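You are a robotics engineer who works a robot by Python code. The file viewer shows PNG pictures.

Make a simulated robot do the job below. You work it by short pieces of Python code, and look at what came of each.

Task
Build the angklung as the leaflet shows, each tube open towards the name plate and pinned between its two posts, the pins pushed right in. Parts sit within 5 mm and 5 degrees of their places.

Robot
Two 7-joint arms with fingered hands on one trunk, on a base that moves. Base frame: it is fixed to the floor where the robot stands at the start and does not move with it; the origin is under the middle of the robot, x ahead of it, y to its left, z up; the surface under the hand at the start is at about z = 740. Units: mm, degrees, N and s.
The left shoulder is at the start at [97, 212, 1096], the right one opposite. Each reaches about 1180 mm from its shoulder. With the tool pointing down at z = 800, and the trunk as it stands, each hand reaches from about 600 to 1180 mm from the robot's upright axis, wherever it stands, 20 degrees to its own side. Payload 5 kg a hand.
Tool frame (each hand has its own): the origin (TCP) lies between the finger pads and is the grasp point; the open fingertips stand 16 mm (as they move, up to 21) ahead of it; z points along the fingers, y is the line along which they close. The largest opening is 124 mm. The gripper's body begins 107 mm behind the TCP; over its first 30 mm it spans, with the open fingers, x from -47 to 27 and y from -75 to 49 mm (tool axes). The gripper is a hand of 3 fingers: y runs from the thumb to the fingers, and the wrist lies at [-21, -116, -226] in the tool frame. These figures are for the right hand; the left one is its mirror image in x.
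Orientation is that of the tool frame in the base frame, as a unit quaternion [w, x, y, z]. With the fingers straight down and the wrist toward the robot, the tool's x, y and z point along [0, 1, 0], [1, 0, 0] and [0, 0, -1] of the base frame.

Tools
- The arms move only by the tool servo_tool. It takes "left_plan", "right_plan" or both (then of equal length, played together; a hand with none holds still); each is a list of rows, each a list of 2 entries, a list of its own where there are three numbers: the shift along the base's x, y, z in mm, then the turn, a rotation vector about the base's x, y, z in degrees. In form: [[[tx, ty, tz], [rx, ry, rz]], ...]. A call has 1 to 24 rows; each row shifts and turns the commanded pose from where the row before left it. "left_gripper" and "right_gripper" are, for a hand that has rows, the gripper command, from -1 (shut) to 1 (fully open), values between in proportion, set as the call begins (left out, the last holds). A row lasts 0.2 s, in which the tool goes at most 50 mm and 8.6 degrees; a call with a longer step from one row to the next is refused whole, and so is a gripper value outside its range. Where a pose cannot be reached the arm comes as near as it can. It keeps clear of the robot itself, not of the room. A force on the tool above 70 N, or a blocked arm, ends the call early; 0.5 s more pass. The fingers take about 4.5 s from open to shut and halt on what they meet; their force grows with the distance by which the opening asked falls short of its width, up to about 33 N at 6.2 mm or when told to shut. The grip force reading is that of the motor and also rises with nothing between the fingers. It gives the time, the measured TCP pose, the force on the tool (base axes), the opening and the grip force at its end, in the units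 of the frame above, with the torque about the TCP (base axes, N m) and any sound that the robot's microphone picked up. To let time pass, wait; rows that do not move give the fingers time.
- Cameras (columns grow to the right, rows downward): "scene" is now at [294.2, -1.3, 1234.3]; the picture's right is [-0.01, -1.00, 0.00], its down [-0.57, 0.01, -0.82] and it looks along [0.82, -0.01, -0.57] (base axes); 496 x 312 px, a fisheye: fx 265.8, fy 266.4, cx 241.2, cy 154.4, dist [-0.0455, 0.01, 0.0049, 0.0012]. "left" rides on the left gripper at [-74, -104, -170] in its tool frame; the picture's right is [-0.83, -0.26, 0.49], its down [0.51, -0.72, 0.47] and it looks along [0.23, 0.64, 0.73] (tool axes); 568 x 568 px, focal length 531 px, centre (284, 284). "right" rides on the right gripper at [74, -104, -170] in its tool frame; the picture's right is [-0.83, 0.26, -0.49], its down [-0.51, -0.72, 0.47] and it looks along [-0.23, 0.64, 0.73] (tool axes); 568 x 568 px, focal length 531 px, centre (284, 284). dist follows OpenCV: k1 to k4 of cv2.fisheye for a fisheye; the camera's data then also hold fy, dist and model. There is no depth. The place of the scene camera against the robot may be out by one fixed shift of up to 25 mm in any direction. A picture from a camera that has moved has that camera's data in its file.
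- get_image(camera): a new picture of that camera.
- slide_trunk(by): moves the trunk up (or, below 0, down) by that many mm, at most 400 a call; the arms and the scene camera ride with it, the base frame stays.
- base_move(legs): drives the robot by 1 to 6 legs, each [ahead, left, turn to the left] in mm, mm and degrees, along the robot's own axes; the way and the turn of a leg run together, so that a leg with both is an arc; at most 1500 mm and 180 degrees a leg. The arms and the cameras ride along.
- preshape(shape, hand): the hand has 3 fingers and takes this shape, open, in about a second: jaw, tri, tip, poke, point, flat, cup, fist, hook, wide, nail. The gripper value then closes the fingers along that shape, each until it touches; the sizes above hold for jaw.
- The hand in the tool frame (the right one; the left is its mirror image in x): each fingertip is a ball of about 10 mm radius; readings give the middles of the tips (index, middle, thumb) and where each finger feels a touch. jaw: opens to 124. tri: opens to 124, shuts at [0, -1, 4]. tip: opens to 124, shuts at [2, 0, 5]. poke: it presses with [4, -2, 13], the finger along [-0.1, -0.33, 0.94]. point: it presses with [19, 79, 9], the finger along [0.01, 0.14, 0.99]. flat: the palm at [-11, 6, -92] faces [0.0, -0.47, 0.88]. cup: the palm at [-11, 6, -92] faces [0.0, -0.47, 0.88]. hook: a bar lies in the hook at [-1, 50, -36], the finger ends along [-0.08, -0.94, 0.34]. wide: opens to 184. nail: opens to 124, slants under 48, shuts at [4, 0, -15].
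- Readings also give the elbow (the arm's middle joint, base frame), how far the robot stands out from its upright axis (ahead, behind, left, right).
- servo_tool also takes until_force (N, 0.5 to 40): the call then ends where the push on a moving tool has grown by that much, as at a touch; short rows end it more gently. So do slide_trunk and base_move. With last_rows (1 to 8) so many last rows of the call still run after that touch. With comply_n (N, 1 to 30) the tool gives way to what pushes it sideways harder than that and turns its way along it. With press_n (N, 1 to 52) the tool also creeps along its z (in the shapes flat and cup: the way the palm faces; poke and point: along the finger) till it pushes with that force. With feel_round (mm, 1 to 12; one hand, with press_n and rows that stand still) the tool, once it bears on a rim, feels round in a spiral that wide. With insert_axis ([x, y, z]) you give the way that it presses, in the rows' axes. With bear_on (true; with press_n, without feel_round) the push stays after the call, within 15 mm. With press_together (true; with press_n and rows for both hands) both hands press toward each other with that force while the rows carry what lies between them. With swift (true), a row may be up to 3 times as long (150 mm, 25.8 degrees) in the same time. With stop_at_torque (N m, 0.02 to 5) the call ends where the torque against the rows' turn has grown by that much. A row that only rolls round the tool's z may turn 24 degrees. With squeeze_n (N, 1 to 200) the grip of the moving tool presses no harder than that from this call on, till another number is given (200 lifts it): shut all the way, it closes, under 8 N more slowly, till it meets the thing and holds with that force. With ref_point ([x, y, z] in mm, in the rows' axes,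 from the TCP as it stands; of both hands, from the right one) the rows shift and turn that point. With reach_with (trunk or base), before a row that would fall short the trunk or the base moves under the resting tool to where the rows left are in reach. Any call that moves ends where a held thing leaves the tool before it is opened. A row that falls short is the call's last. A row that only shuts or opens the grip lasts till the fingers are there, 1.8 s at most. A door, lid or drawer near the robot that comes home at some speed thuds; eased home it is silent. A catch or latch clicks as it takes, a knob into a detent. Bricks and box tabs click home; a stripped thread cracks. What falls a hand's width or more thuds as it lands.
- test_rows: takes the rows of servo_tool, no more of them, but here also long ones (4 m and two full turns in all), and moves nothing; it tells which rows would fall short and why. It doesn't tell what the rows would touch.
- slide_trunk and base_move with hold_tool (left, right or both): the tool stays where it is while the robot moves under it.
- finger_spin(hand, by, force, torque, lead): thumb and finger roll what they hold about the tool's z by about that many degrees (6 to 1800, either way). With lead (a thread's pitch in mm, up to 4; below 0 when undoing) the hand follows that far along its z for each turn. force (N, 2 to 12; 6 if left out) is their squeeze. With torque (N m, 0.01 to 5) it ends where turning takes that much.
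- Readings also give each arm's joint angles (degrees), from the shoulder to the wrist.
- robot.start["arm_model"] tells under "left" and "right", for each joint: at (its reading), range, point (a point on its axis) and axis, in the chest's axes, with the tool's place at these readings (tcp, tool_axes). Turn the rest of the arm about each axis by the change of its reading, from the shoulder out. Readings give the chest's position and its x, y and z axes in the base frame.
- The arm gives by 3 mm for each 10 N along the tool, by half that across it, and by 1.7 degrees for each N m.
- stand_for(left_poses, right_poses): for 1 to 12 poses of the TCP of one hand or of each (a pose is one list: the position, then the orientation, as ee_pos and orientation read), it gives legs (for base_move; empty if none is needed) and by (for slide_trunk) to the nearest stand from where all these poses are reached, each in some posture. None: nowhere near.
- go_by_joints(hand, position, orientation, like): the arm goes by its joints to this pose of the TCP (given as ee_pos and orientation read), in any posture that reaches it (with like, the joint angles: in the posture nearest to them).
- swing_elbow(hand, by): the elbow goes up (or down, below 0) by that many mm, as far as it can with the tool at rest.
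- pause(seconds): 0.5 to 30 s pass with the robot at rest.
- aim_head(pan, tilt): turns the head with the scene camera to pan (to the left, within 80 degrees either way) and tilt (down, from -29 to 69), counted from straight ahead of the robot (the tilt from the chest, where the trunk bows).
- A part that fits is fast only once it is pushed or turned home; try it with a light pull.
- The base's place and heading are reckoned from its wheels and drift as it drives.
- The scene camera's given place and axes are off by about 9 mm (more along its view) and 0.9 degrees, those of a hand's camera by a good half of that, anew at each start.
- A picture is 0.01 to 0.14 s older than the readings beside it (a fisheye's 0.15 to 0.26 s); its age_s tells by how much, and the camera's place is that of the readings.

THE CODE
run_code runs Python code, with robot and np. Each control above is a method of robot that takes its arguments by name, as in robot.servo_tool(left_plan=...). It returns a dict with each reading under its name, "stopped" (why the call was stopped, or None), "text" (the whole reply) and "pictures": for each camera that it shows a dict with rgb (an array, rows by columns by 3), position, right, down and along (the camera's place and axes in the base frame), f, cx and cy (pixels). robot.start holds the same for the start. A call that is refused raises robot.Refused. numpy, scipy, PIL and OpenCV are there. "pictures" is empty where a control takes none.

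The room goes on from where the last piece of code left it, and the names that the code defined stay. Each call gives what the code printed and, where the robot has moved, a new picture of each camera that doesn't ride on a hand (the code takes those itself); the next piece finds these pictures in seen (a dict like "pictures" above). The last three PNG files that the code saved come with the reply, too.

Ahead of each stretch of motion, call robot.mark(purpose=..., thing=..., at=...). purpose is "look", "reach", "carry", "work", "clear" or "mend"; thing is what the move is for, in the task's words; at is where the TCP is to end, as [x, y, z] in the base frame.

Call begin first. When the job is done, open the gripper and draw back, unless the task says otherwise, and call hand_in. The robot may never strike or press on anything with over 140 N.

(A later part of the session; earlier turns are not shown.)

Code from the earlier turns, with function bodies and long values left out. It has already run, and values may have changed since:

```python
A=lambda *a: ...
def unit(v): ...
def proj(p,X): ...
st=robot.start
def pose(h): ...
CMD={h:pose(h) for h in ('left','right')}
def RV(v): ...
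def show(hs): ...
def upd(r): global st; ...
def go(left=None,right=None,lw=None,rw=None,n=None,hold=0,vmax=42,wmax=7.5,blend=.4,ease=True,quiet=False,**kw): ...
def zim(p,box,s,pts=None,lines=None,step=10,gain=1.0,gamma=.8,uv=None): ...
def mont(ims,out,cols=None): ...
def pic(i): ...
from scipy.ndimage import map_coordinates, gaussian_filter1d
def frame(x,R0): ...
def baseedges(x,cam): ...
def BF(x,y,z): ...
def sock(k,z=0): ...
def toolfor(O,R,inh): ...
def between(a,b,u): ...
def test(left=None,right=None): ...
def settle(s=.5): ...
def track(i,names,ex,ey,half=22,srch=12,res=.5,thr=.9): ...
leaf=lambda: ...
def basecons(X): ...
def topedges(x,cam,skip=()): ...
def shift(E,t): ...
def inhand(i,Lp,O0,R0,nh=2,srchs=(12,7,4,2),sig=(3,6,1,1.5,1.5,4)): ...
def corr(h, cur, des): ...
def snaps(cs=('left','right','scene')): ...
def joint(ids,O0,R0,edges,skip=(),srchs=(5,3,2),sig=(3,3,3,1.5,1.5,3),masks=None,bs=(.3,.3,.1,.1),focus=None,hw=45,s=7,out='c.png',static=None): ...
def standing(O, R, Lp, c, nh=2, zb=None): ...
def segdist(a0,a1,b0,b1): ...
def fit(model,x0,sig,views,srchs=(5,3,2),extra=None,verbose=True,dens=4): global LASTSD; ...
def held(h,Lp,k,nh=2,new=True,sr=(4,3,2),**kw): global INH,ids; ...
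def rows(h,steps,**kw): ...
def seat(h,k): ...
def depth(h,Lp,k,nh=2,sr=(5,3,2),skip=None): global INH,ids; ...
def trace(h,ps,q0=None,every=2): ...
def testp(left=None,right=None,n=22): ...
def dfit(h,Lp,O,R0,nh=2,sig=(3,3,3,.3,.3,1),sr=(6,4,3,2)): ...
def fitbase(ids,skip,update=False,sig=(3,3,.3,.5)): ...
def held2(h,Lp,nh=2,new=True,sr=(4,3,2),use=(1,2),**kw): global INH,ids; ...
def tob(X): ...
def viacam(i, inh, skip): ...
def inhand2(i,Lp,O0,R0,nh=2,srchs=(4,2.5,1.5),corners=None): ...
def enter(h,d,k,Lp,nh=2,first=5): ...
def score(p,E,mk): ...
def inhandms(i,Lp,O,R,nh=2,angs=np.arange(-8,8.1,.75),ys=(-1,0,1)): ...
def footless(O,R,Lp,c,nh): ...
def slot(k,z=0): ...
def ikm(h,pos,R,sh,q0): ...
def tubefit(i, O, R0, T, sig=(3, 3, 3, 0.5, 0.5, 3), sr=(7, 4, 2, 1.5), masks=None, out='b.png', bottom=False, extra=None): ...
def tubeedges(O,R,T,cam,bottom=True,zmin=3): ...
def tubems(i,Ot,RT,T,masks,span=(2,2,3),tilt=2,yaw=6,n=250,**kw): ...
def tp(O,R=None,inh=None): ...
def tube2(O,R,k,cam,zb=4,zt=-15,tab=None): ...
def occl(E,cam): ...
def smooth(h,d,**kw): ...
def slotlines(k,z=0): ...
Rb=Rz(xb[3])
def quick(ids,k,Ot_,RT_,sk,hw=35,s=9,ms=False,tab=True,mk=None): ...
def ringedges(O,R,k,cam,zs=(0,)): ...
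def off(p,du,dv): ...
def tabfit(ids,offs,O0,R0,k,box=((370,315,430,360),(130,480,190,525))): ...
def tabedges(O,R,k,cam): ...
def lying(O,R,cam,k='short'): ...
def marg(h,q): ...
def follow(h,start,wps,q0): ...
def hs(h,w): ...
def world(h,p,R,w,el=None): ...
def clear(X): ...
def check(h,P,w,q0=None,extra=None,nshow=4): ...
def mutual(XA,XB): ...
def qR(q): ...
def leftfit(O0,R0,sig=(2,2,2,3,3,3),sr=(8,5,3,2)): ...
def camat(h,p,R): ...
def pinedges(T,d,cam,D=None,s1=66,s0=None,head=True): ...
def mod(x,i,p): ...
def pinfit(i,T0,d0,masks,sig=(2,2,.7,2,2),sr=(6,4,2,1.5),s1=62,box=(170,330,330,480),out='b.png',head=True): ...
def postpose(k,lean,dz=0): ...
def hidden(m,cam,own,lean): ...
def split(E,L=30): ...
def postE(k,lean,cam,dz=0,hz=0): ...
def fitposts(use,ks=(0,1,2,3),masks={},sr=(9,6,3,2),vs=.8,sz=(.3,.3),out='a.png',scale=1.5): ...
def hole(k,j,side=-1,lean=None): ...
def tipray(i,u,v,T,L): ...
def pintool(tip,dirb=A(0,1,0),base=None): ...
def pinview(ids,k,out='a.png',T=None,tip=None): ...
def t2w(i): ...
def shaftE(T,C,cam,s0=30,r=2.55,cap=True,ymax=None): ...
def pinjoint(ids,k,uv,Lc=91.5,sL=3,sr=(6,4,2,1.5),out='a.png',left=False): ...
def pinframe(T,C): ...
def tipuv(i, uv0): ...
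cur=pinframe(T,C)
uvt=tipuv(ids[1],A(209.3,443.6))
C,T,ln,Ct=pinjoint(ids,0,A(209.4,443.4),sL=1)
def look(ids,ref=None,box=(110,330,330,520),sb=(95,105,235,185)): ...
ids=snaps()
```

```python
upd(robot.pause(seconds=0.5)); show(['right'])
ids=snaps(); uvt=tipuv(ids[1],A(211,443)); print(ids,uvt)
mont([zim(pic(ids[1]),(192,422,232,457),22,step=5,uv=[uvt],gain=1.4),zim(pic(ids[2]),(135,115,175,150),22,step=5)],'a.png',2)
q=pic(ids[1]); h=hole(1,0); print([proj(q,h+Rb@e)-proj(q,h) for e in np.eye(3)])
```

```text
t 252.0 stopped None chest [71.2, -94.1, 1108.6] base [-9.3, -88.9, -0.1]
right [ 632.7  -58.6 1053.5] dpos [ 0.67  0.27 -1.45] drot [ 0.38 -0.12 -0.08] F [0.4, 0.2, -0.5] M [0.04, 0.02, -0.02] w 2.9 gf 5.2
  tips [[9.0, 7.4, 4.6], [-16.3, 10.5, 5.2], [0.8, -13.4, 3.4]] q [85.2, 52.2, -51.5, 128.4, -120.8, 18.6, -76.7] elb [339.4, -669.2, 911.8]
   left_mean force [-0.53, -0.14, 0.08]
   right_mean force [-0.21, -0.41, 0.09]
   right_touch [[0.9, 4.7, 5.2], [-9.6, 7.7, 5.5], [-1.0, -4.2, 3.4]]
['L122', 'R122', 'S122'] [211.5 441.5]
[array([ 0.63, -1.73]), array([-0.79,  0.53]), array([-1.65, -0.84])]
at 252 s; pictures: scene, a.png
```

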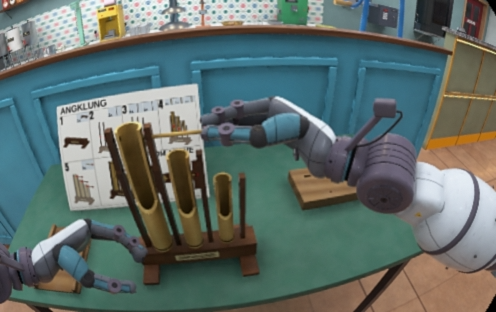

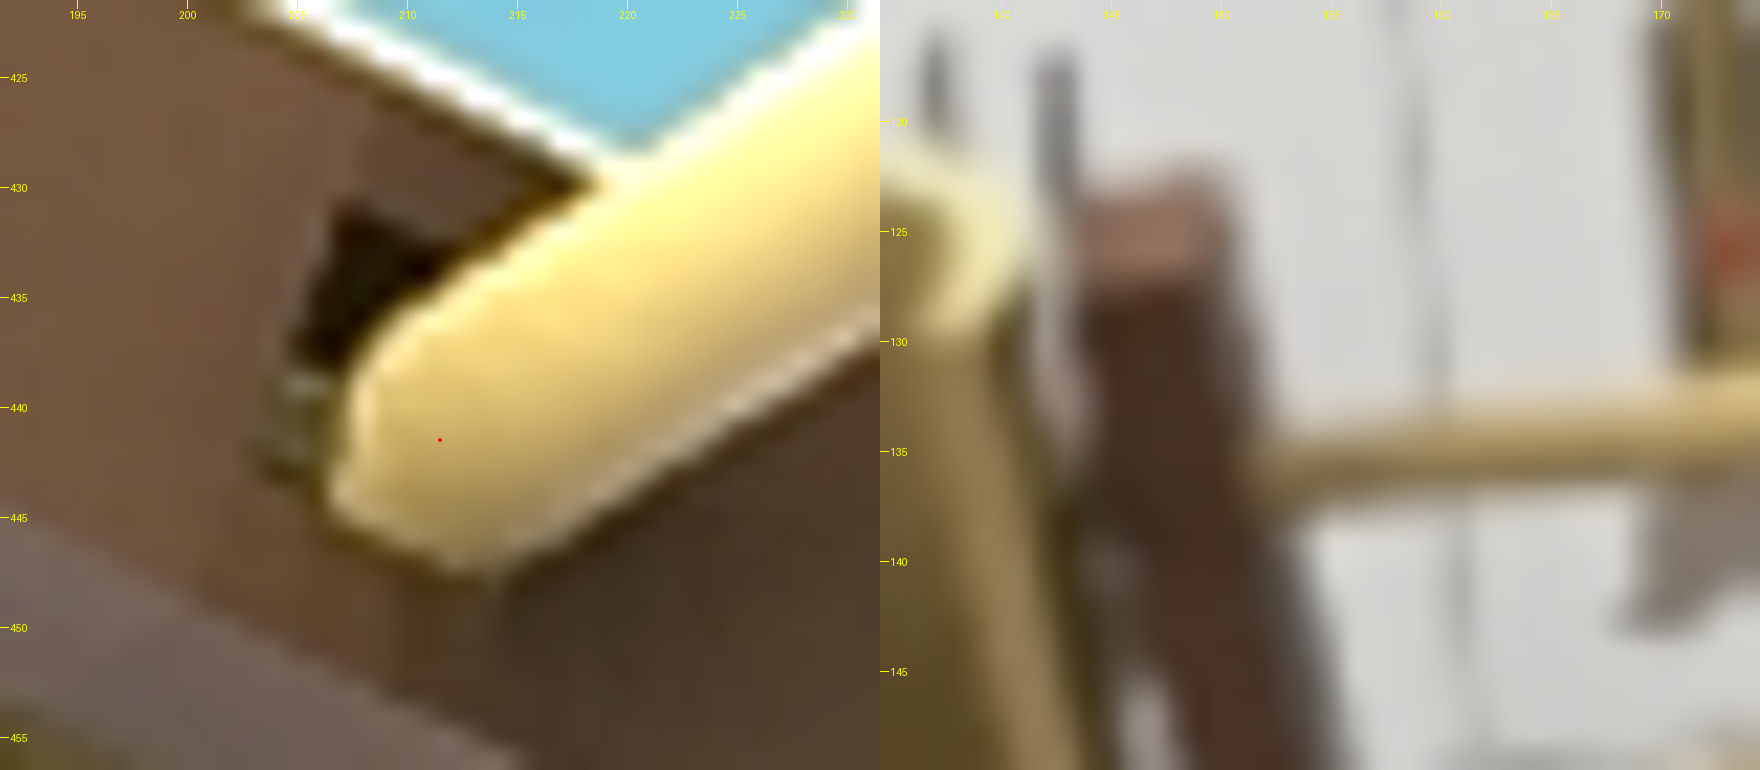

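```python
r=rows('right',[Rb@A(.15,0,.8)]*2+[Rb@A(0,1,0)]*2+[(0,0,0)],until_force=2)
ids=snaps(); print(ids)
mont([zim(pic(ids[1]),(185,410,245,460),15,step=5,gain=1.4),zim(pic(ids[2]),(135,115,175,150),22,step=5)],'a.png',2)
```

```text
t 253.6 stopped None chest [71.2, -94.1, 1108.6] base [-9.3, -88.9, -0.1]
right [ 632.7  -57.5 1055.4] dpos [ 0.71 -0.65 -1.15] drot [-0.13 -0.22 -0.14] F [0.0, 0.4, -0.2] M [0.01, -0.01, -0.03] w 2.5 gf 5.7
  tips [[8.8, 7.9, 4.4], [-16.3, 10.5, 5.2], [0.2, -11.9, 3.3]] q [85.7, 52.0, -51.6, 128.4, -120.7, 19.4, -76.7] elb [344.6, -666.6, 912.0]
   right_touch [[1.6, 5.1, 5.3], [-10.0, 6.8, 5.2], [-2.8, -3.9, 5.1]]
   right joints allow a turn about the tool's z of [360.0, -150.0]
['L123', 'R123', 'S123']
at 254 s; pictures: scene, a.png
```

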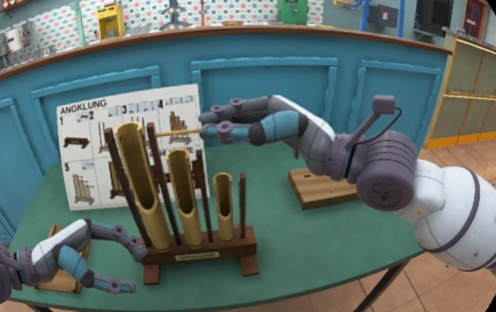

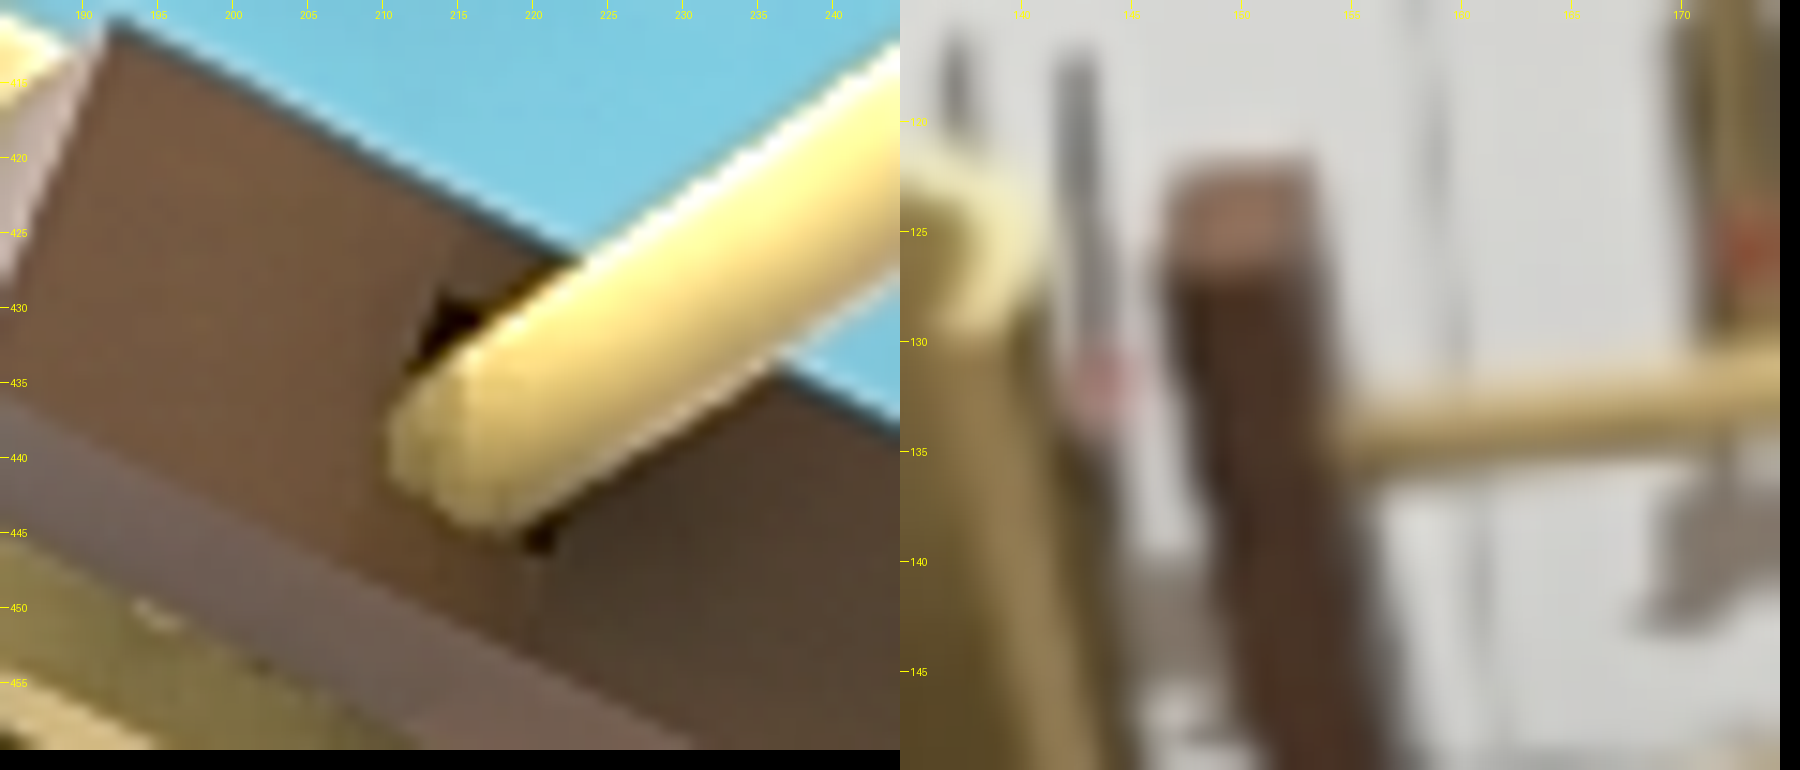

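```python
r=rows('right',[Rb@A(0,2.5,0)]*4+[Rb@A(0,2,0)]*6,until_force=2)
ids=snaps(); print(ids); look(ids)
```

```text
t 256.1 stopped None chest [71.2, -94.1, 1108.6] base [-9.3, -88.9, -0.1]
right [ 628.9  -33.  1056.1] dpos [ 0.56  2.16 -0.45] drot [-0.13 -0.22 -0.14] F [0.8, -0.7, 0.7] M [0.0, -0.03, 0.0] w 4.8 gf 7.9
  tips [[9.6, 7.5, 4.0], [-16.3, 10.5, 5.2], [0.2, -11.9, 3.3]] q [84.0, 48.0, -49.7, 128.8, -125.4, 23.1, -74.1] elb [354.3, -642.3, 891.4]
   right_touch [[1.0, 4.8, 3.8], [-10.9, 6.7, 3.5], [-2.0, -4.2, 3.2]]
   right joints allow a turn about the tool's z of [360.0, -150.0]
['L124', 'R124', 'S124']
at 256 s; pictures: scene, a.png
```

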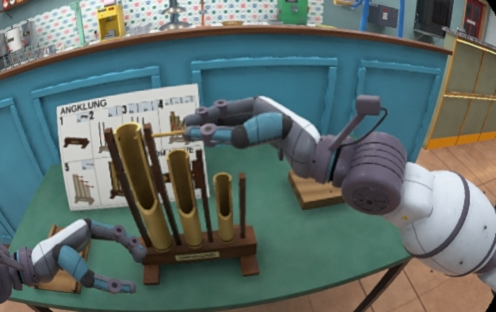

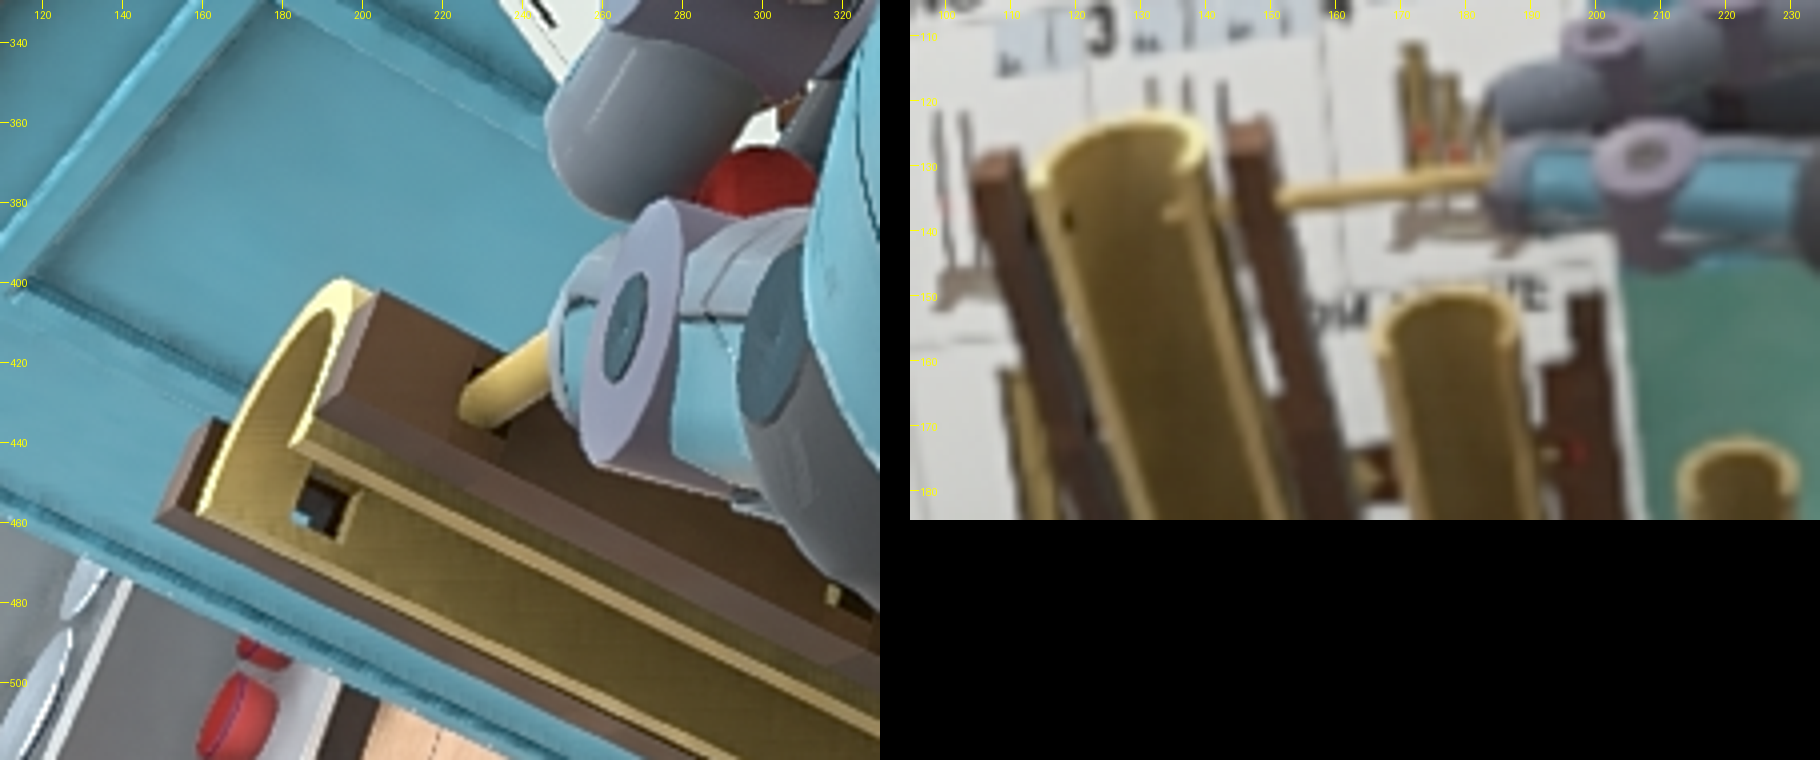

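```python
r=rows('right',[Rb@A(0,3,-.08)]*7+[(0,0,0)],until_force=2)
ids=snaps(); print(ids); look(ids)
zim(pic(ids[1]),(180,405,250,465),14,step=5,gain=1.4).save('b.png')
```

```text
t 258.0 stopped None chest [71.1, -94.1, 1108.8] base [-9.3, -88.9, -0.1]
right [ 627.   -10.8 1056. ] dpos [2.15 3.65 0.01] drot [-0.13 -0.22 -0.14] F [0.4, 0.6, 0.2] M [0.0, 0.01, 0.01] w 4.8 gf 7.7
  tips [[9.6, 7.5, 4.0], [-16.3, 10.5, 5.2], [0.2, -11.9, 3.3]] q [83.5, 44.7, -49.5, 128.8, -129.7, 25.6, -71.6] elb [366.5, -623.0, 874.1]
   right_touch [[0.4, 5.1, 4.0], [-10.5, 7.5, 3.0], [-2.4, -3.6, 3.7]]
   right joints allow a turn about the tool's z of [360.0, -150.0]
['L125', 'R125', 'S125']
at 258 s; pictures: scene, a.png, b.png
```

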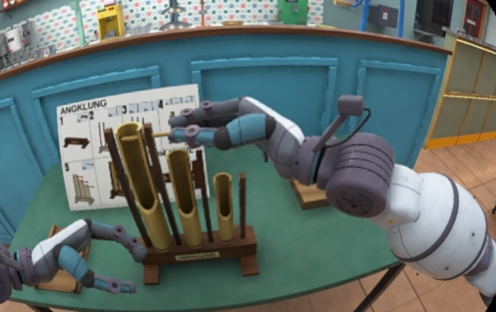

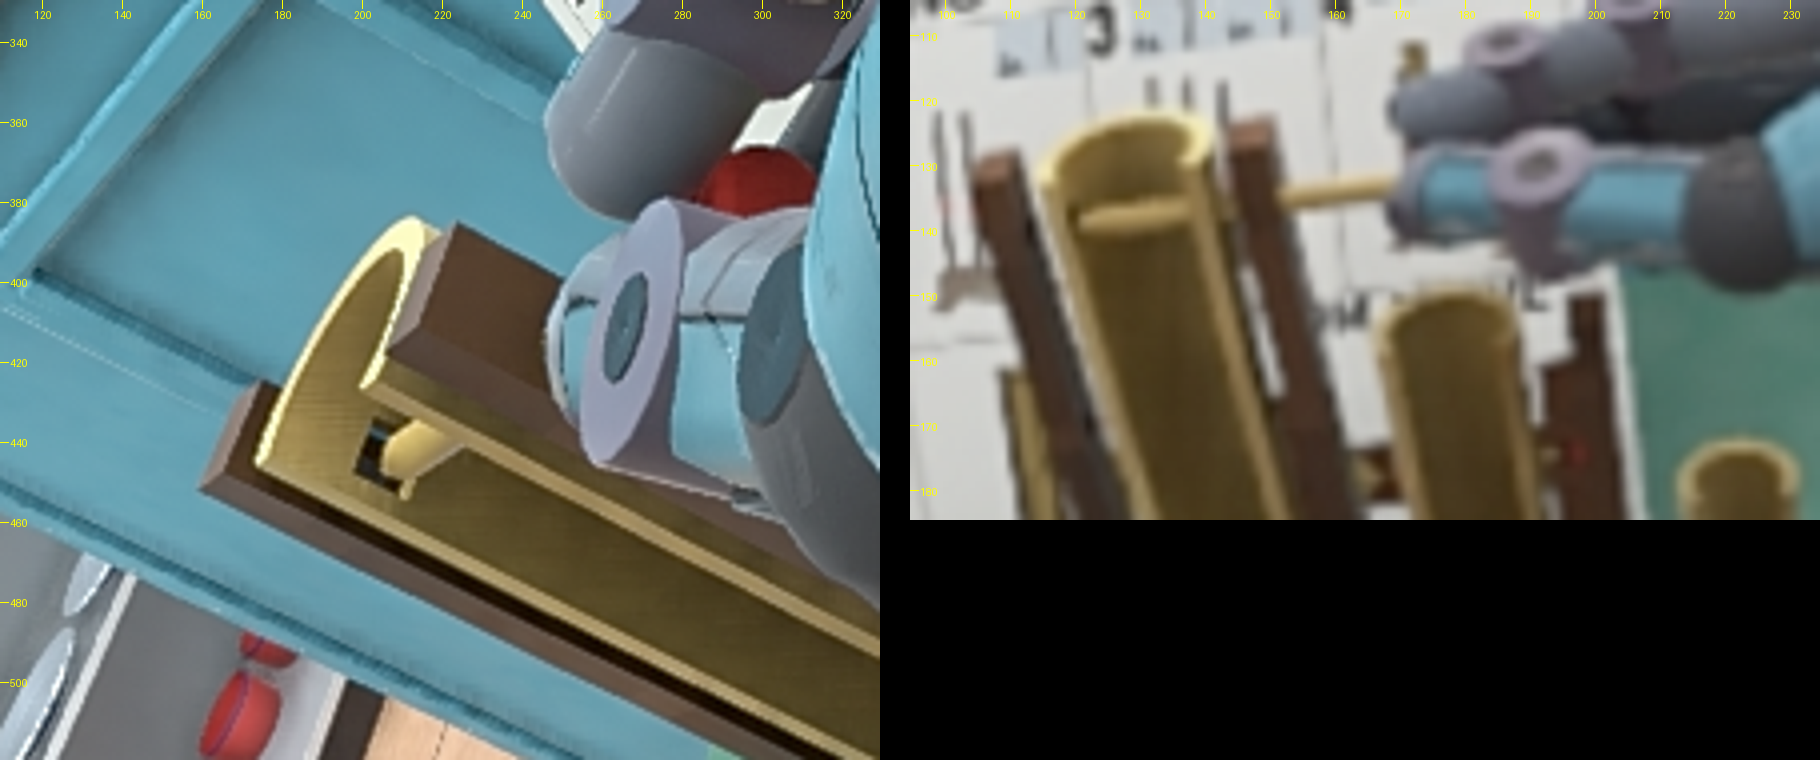

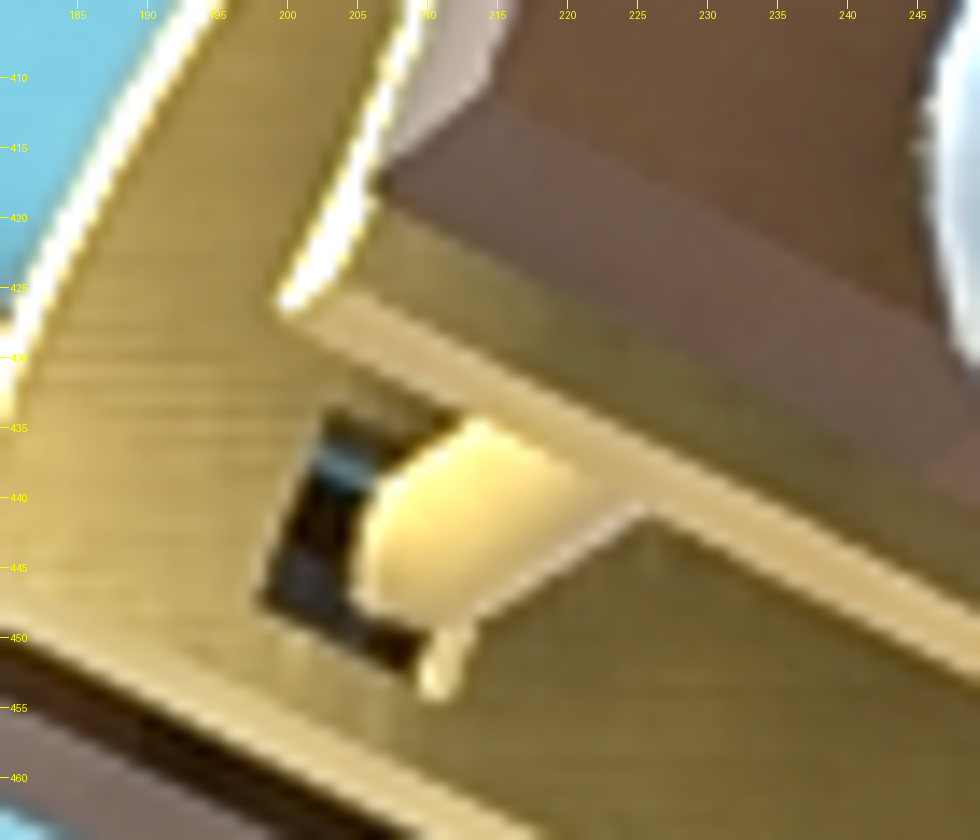

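```python
p,R=CMD['right']; R2=RV(Rb[:,0]*.6)@R
r=go(right=[(p+Rb@A(0,3,.4),R2),(p+Rb@A(0,16,.4),R2)],n=10,vmax=1.6,wmax=.3,ease=False,hold=1,until_force=2)
ids=snaps(); print(ids); look(ids)
zim(pic(ids[2]),(98,115,168,160),14,step=5).save('b.png')
```

```text
t 260.3 stopped None chest [71.2, -94.0, 1108.8] base [-9.3, -88.9, -0.1]
right [ 623.4    4.1 1055.2] dpos [ 1.21  2.77 -1.19] drot [-0.38 -0.29 -0.02] F [0.0, 0.4, -0.6] M [0.03, -0.01, 0.0] w 3.7 gf 5.4
  tips [[8.2, 8.3, 4.4], [-16.3, 10.5, 5.2], [1.6, -13.2, 3.5]] q [82.3, 42.0, -48.8, 128.9, -132.4, 27.3, -70.5] elb [375.1, -608.4, 861.1]
   right_touch [[1.0, 4.8, 5.5], [-9.3, 6.9, 4.6], [-1.9, -4.0, 3.3]]
   right joints allow a turn about the tool's z of [360.0, -150.0]
['L126', 'R126', 'S126']
at 260 s; pictures: scene, a.png, b.png
```

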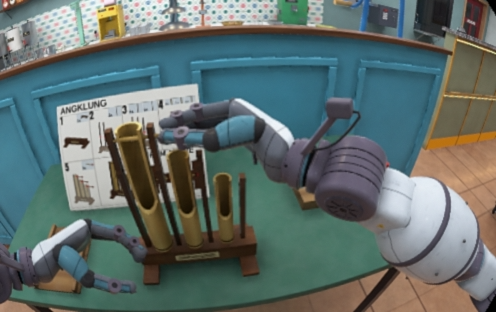

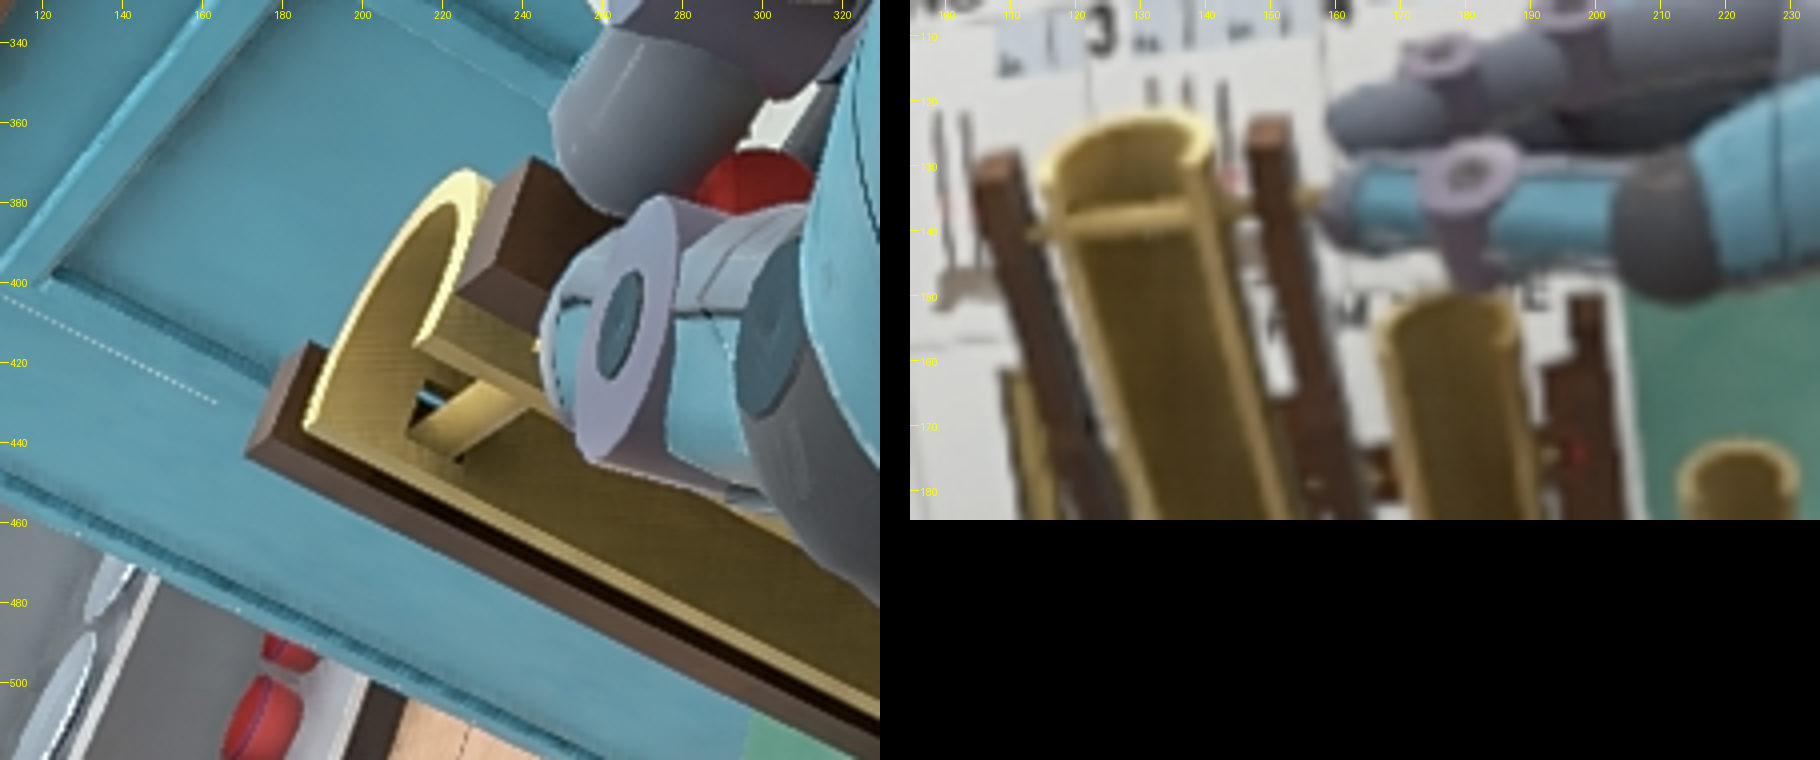

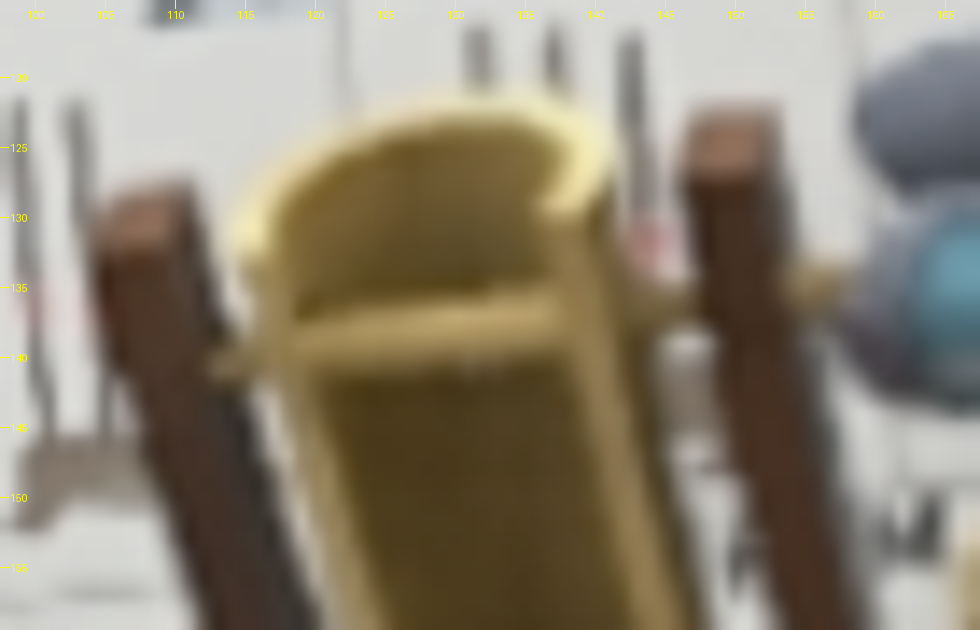

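```python
r=rows('right',[Rb@A(0,1.5,.05)]*4+[Rb@A(0,1,0)]*4+[(0,0,0)],until_force=2)
ids=snaps(); print(ids,tob(pose('right')[0])); look(ids)
zim(pic(ids[2]),(98,115,168,160),14,step=5).save('b.png')
```

```text
t 262.3 stopped None chest [71.2, -94.2, 1108.8] base [-9.3, -88.9, -0.1]
right [ 621.3   13.7 1053.5] dpos [ 0.77  2.51 -3.09] drot [-0.38 -0.29 -0.02] F [0.3, -1.7, -0.6] M [0.01, -0.01, 0.01] w 3.4 gf 5.5
  tips [[8.2, 8.3, 4.4], [-16.3, 10.5, 5.2], [0.4, -13.0, 2.8]] q [82.0, 40.3, -48.6, 129.0, -134.0, 28.7, -69.9] elb [379.2, -596.0, 849.8]
   right_touch [[3.6, 6.4, 5.5], [-9.8, 6.0, 4.9], [-1.6, -3.2, 4.2]]
   right joints allow a turn about the tool's z of [360.0, -150.0]
['L127', 'R127', 'S127'] [ -3.95  17.04 259.11]
at 262 s; pictures: scene, a.png, b.png
```

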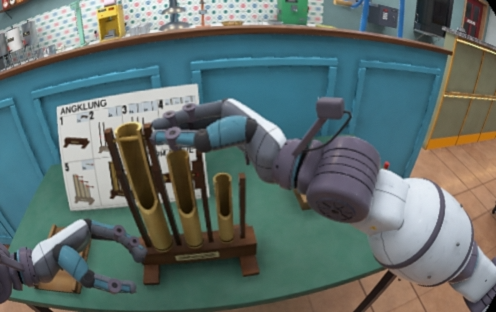

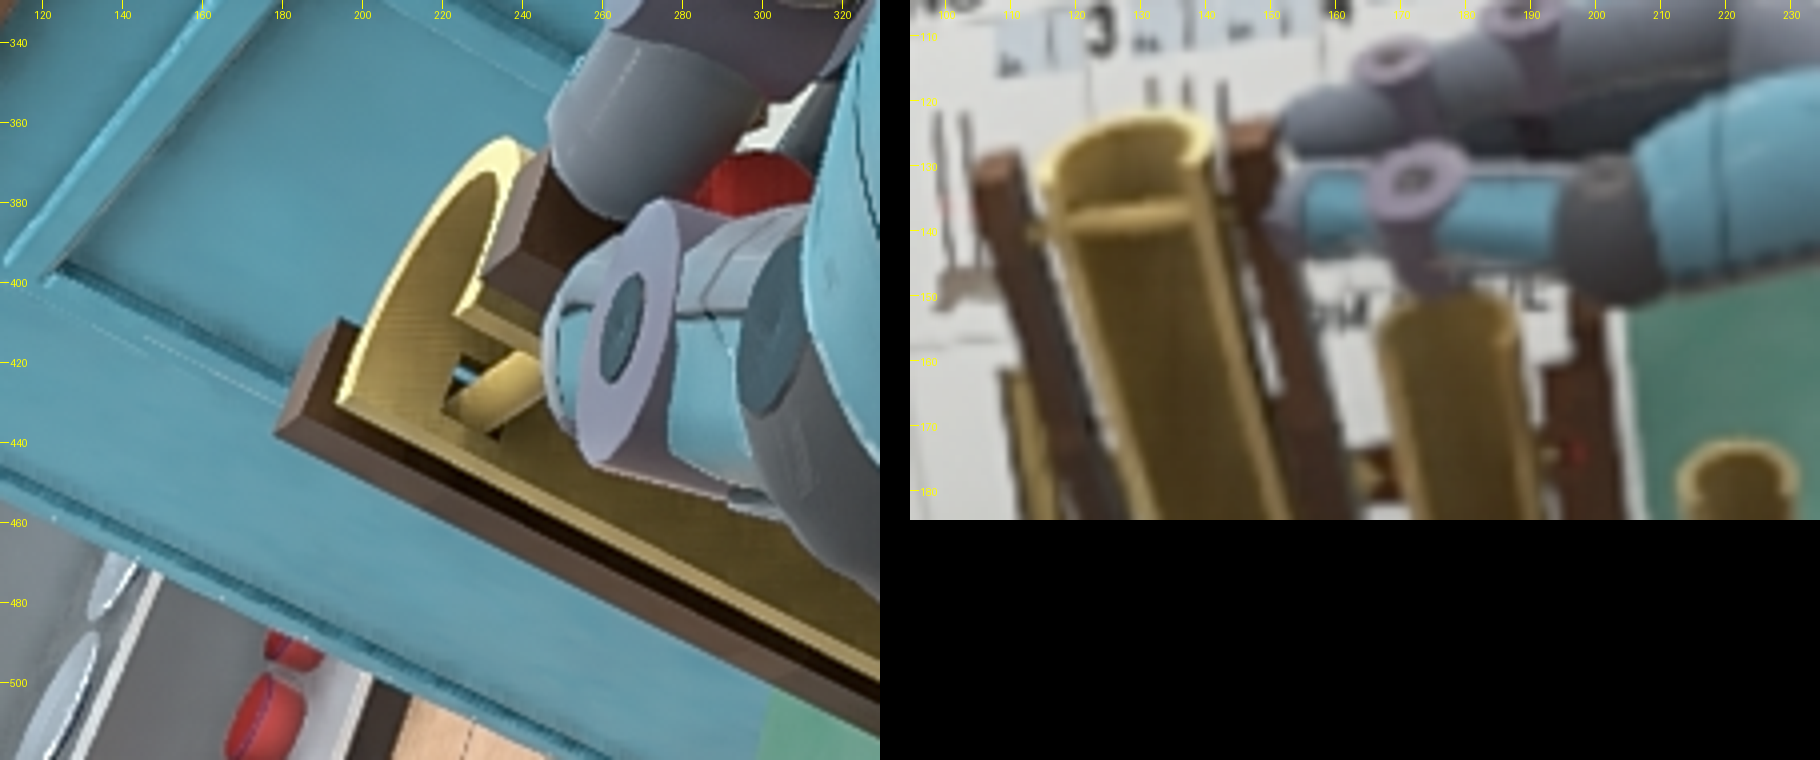

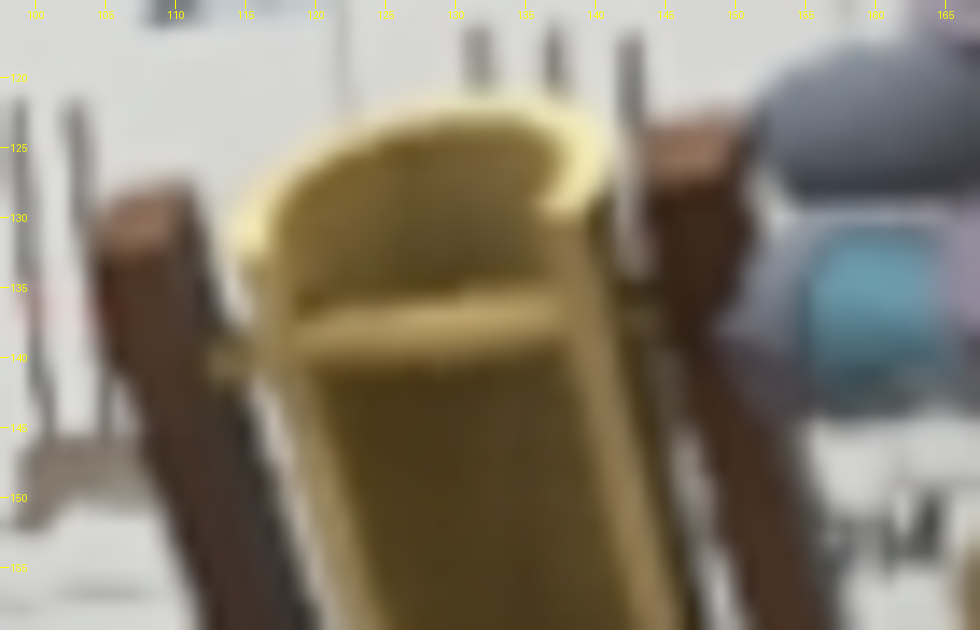

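```python
p,R=CMD['right']
robot.mark(purpose='clear',thing='first pin',at=(p+Rb@A(0,-50,6)).round(0).tolist())
r=go(right=[],rw=26,n=1)
if st.get('right_touch') is None and st['right_grip_width']>18:
    r=go(right=[(p+Rb@A(0,-50,6),R)],n=4,hold=1)
ids=snaps(); print(ids); look(ids)
zim(pic(ids[2]),(98,115,168,160),14,step=5).save('b.png')
```

```text
t 263.8 stopped None chest [71.2, -94.1, 1108.8] base [-9.3, -88.9, -0.1]
right [ 621.2   14.  1053.5] dpos [ 0.67  2.81 -3.09] drot [-0.38 -0.29 -0.02] F [0.5, -0.1, -0.1] M [0.02, -0.01, 0.01] w 27.1 gf 0.1
  tips [[9.2, 21.7, 4.1], [-15.1, 23.0, 5.2], [0.1, -23.3, 2.5]] q [82.0, 40.3, -48.6, 129.0, -134.0, 28.7, -69.9] elb [381.1, -596.8, 849.7]
   left_mean force [0.03, -0.22, 0.1]
   right_mean force [0.21, -0.3, -0.03]
   right joints allow a turn about the tool's z of [360.0, -150.0]
t 265.1 stopped None chest [71.2, -94.1, 1108.4] base [-9.3, -88.9, -0.1]
right [ 629.   -36.6 1060.5] dpos [ 0.16  1.51 -2.09] drot [ 0.14 -0.31 -0.08] F [0.0, -0.5, 0.2] M [0.01, 0.01, 0.01] w 27.1 gf 0.1
  tips [[9.2, 21.7, 4.1], [-14.4, 21.4, 4.0], [0.4, -24.2, 4.0]] q [84.5, 48.6, -50.1, 128.8, -125.8, 21.8, -72.9] elb [356.2, -647.3, 892.6]
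   right joints allow a turn about the tool's z of [360.0, -150.0]
['L128', 'R128', 'S128']
at 265 s; pictures: scene, a.png, b.png
```

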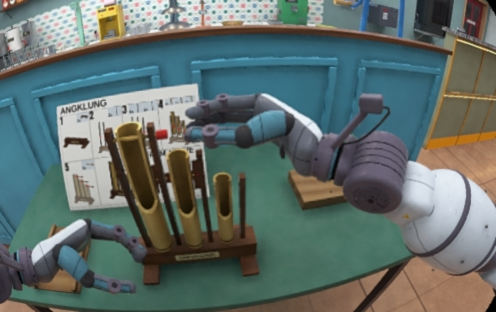

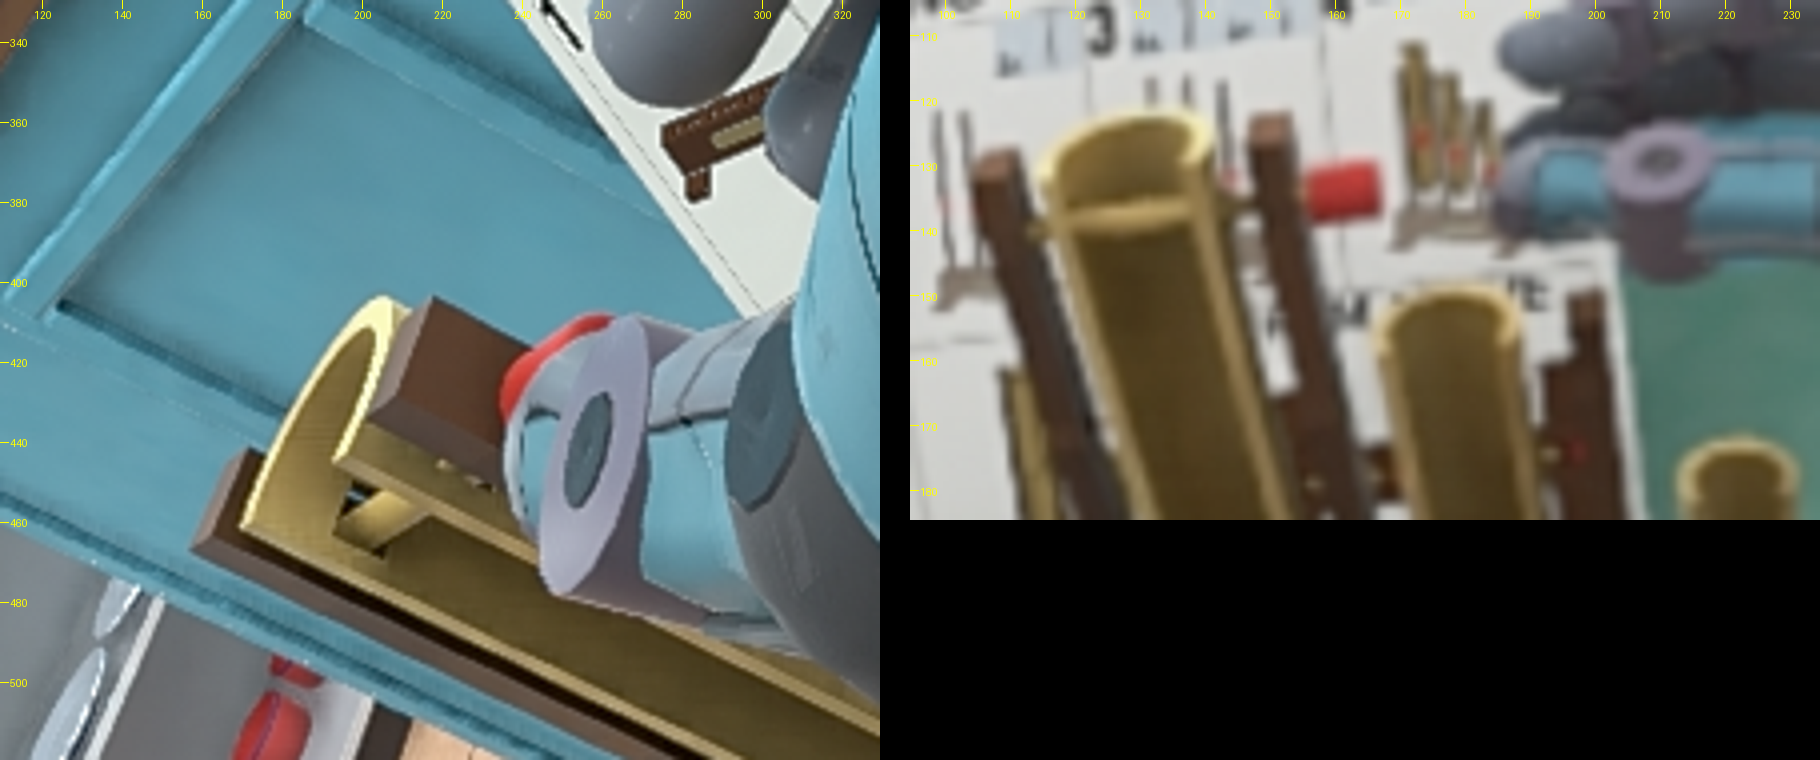

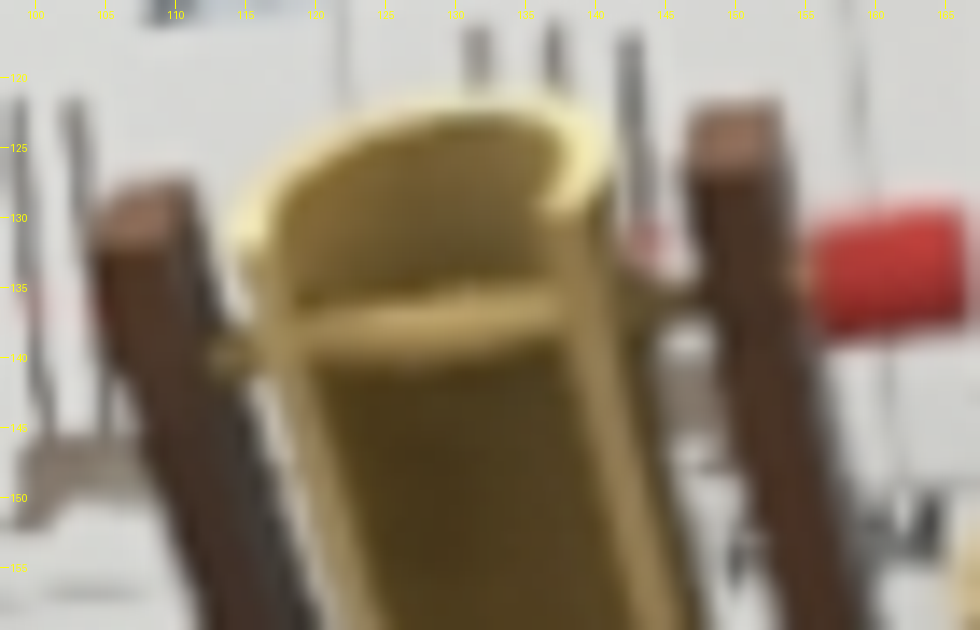

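```python
Sref=ids[2]
def cmdto(h,b): return CMD[h][0]+BF(*b)-pose(h)[0]
R=CMD['right'][1]
robot.mark(purpose='work',thing='first pin',at=BF(24.7,-1,256).round(0).tolist())
r=go(right=[(cmdto('right',(24.7,-22,256.3)),R),(cmdto('right',(24.7,-11,256.3)),R)],n=4,hold=1)
print(tob(pose('right')[0])); d=-2.2-tob(pose('right')[0])[1]
r=rows('right',[Rb@A(0,d/7,0)]*7+[(0,0,0)],until_force=2)
ids=snaps(); print(ids,tob(pose('right')[0]))
mont([zim(pic(i),(128,115,198,160),12,step=5) for i in (Sref,ids[2])],'a.png',2)
```

```text
t 266.2 stopped None chest [71.3, -93.9, 1108.4] base [-9.3, -88.9, -0.1]
right [ 655.6   -8.9 1052. ] dpos [ 1.55  1.81 -0.79] drot [ 0.08 -0.26 -0.02] F [0.5, 0.1, 0.0] M [-0.02, -0.01, 0.03] w 27.1 gf 0.0
  tips [[9.2, 21.7, 4.1], [-14.4, 21.4, 4.0], [0.0, -24.3, 3.0]] q [85.6, 43.7, -51.6, 124.5, -126.7, 22.6, -74.4] elb [378.4, -618.7, 880.2]
   right joints allow a turn about the tool's z of [360.0, -150.0]
[ 26.12 -10.94 257.61]
t 268.0 stopped None chest [71.3, -94.0, 1108.4] base [-9.3, -88.9, -0.1]
right [ 654.7    0.  1052.7] dpos [ 2.1   2.08 -0.09] drot [ 0.19 -0.25 -0.14] F [-1.0, 0.8, 0.5] M [0.0, 0.0, -0.01] w 27.1 gf 0.1
  tips [[9.2, 21.7, 4.1], [-14.4, 21.4, 4.0], [0.0, -24.3, 3.0]] q [85.1, 42.3, -51.1, 124.6, -128.3, 23.8, -73.7] elb [384.8, -610.0, 873.7]
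   right joints allow a turn about the tool's z of [360.0, -150.0]
['L129', 'R129', 'S129'] [ 26.71  -2.02 258.31]
at 268 s; pictures: scene, a.png
```

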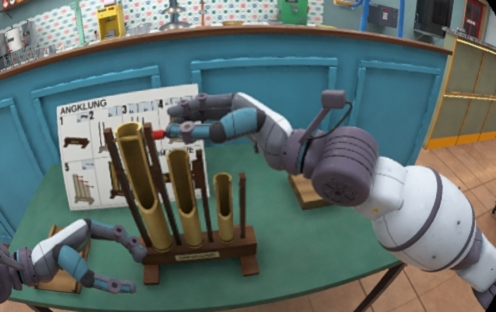

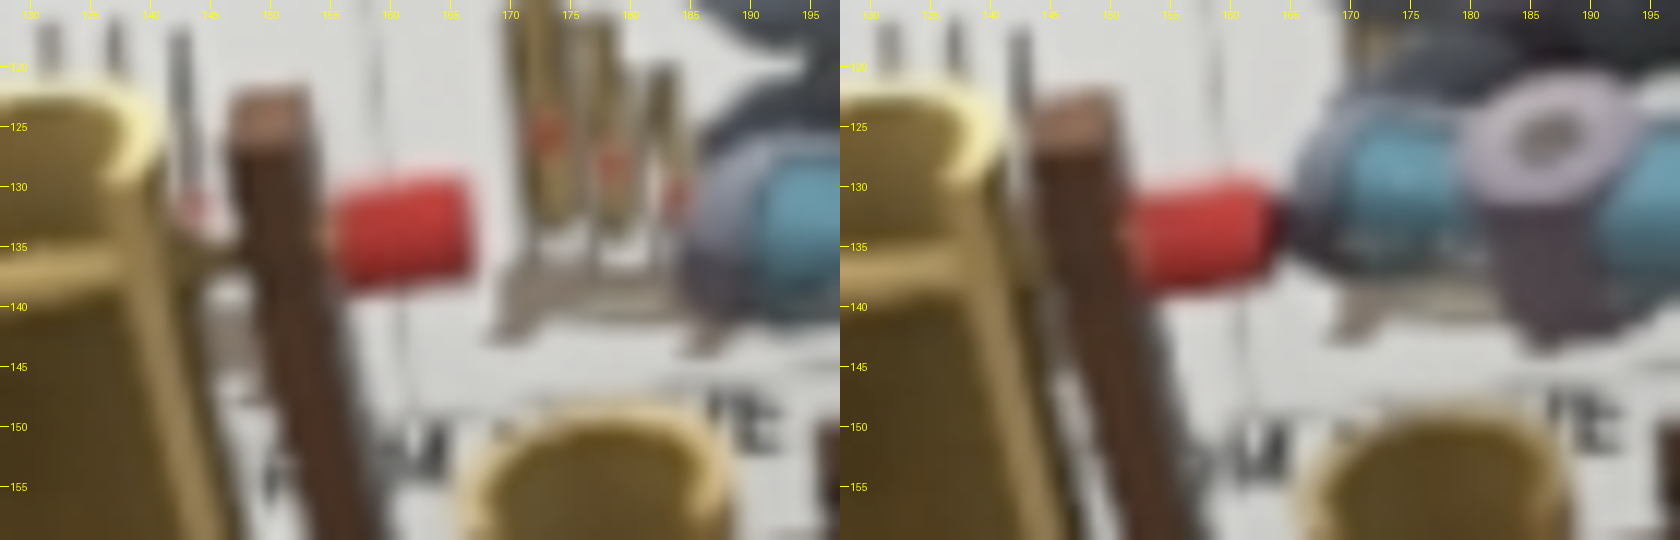

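```python
r=rows('right',[Rb@A(0,.65,0)]*4+[(0,0,0)]*2,until_force=2.5)
ids=snaps(); print(ids,tob(pose('right')[0]))
mont([zim(pic(i),(98,115,178,160),11,step=5) for i in (Sref,ids[2])],'a.png',2)
```

```text
t 269.4 stopped None chest [71.2, -94.3, 1108.4] base [-9.3, -88.9, -0.1]
right [ 654.6    0.5 1052. ] dpos [ 2.43  0.02 -0.79] drot [ 0.14 -0.31 -0.08] F [0.9, -1.4, 0.6] M [0.01, 0.0, 0.03] w 27.1 gf 0.0
  tips [[9.2, 21.7, 4.1], [-14.4, 21.4, 4.0], [0.0, -24.3, 3.0]] q [85.1, 42.1, -51.1, 124.5, -128.4, 23.9, -73.7] elb [382.2, -606.6, 870.8]
   left_mean force [0.02, 0.29, -0.31]
   right_mean force [0.24, -1.29, 0.19]
   right_touch [None, None, [1.5, -28.2, 15.5]]
   right joints allow a turn about the tool's z of [360.0, -150.0]
['L130', 'R130', 'S130'] [ 26.69  -1.51 257.61]
at 269 s; pictures: scene, a.png
```

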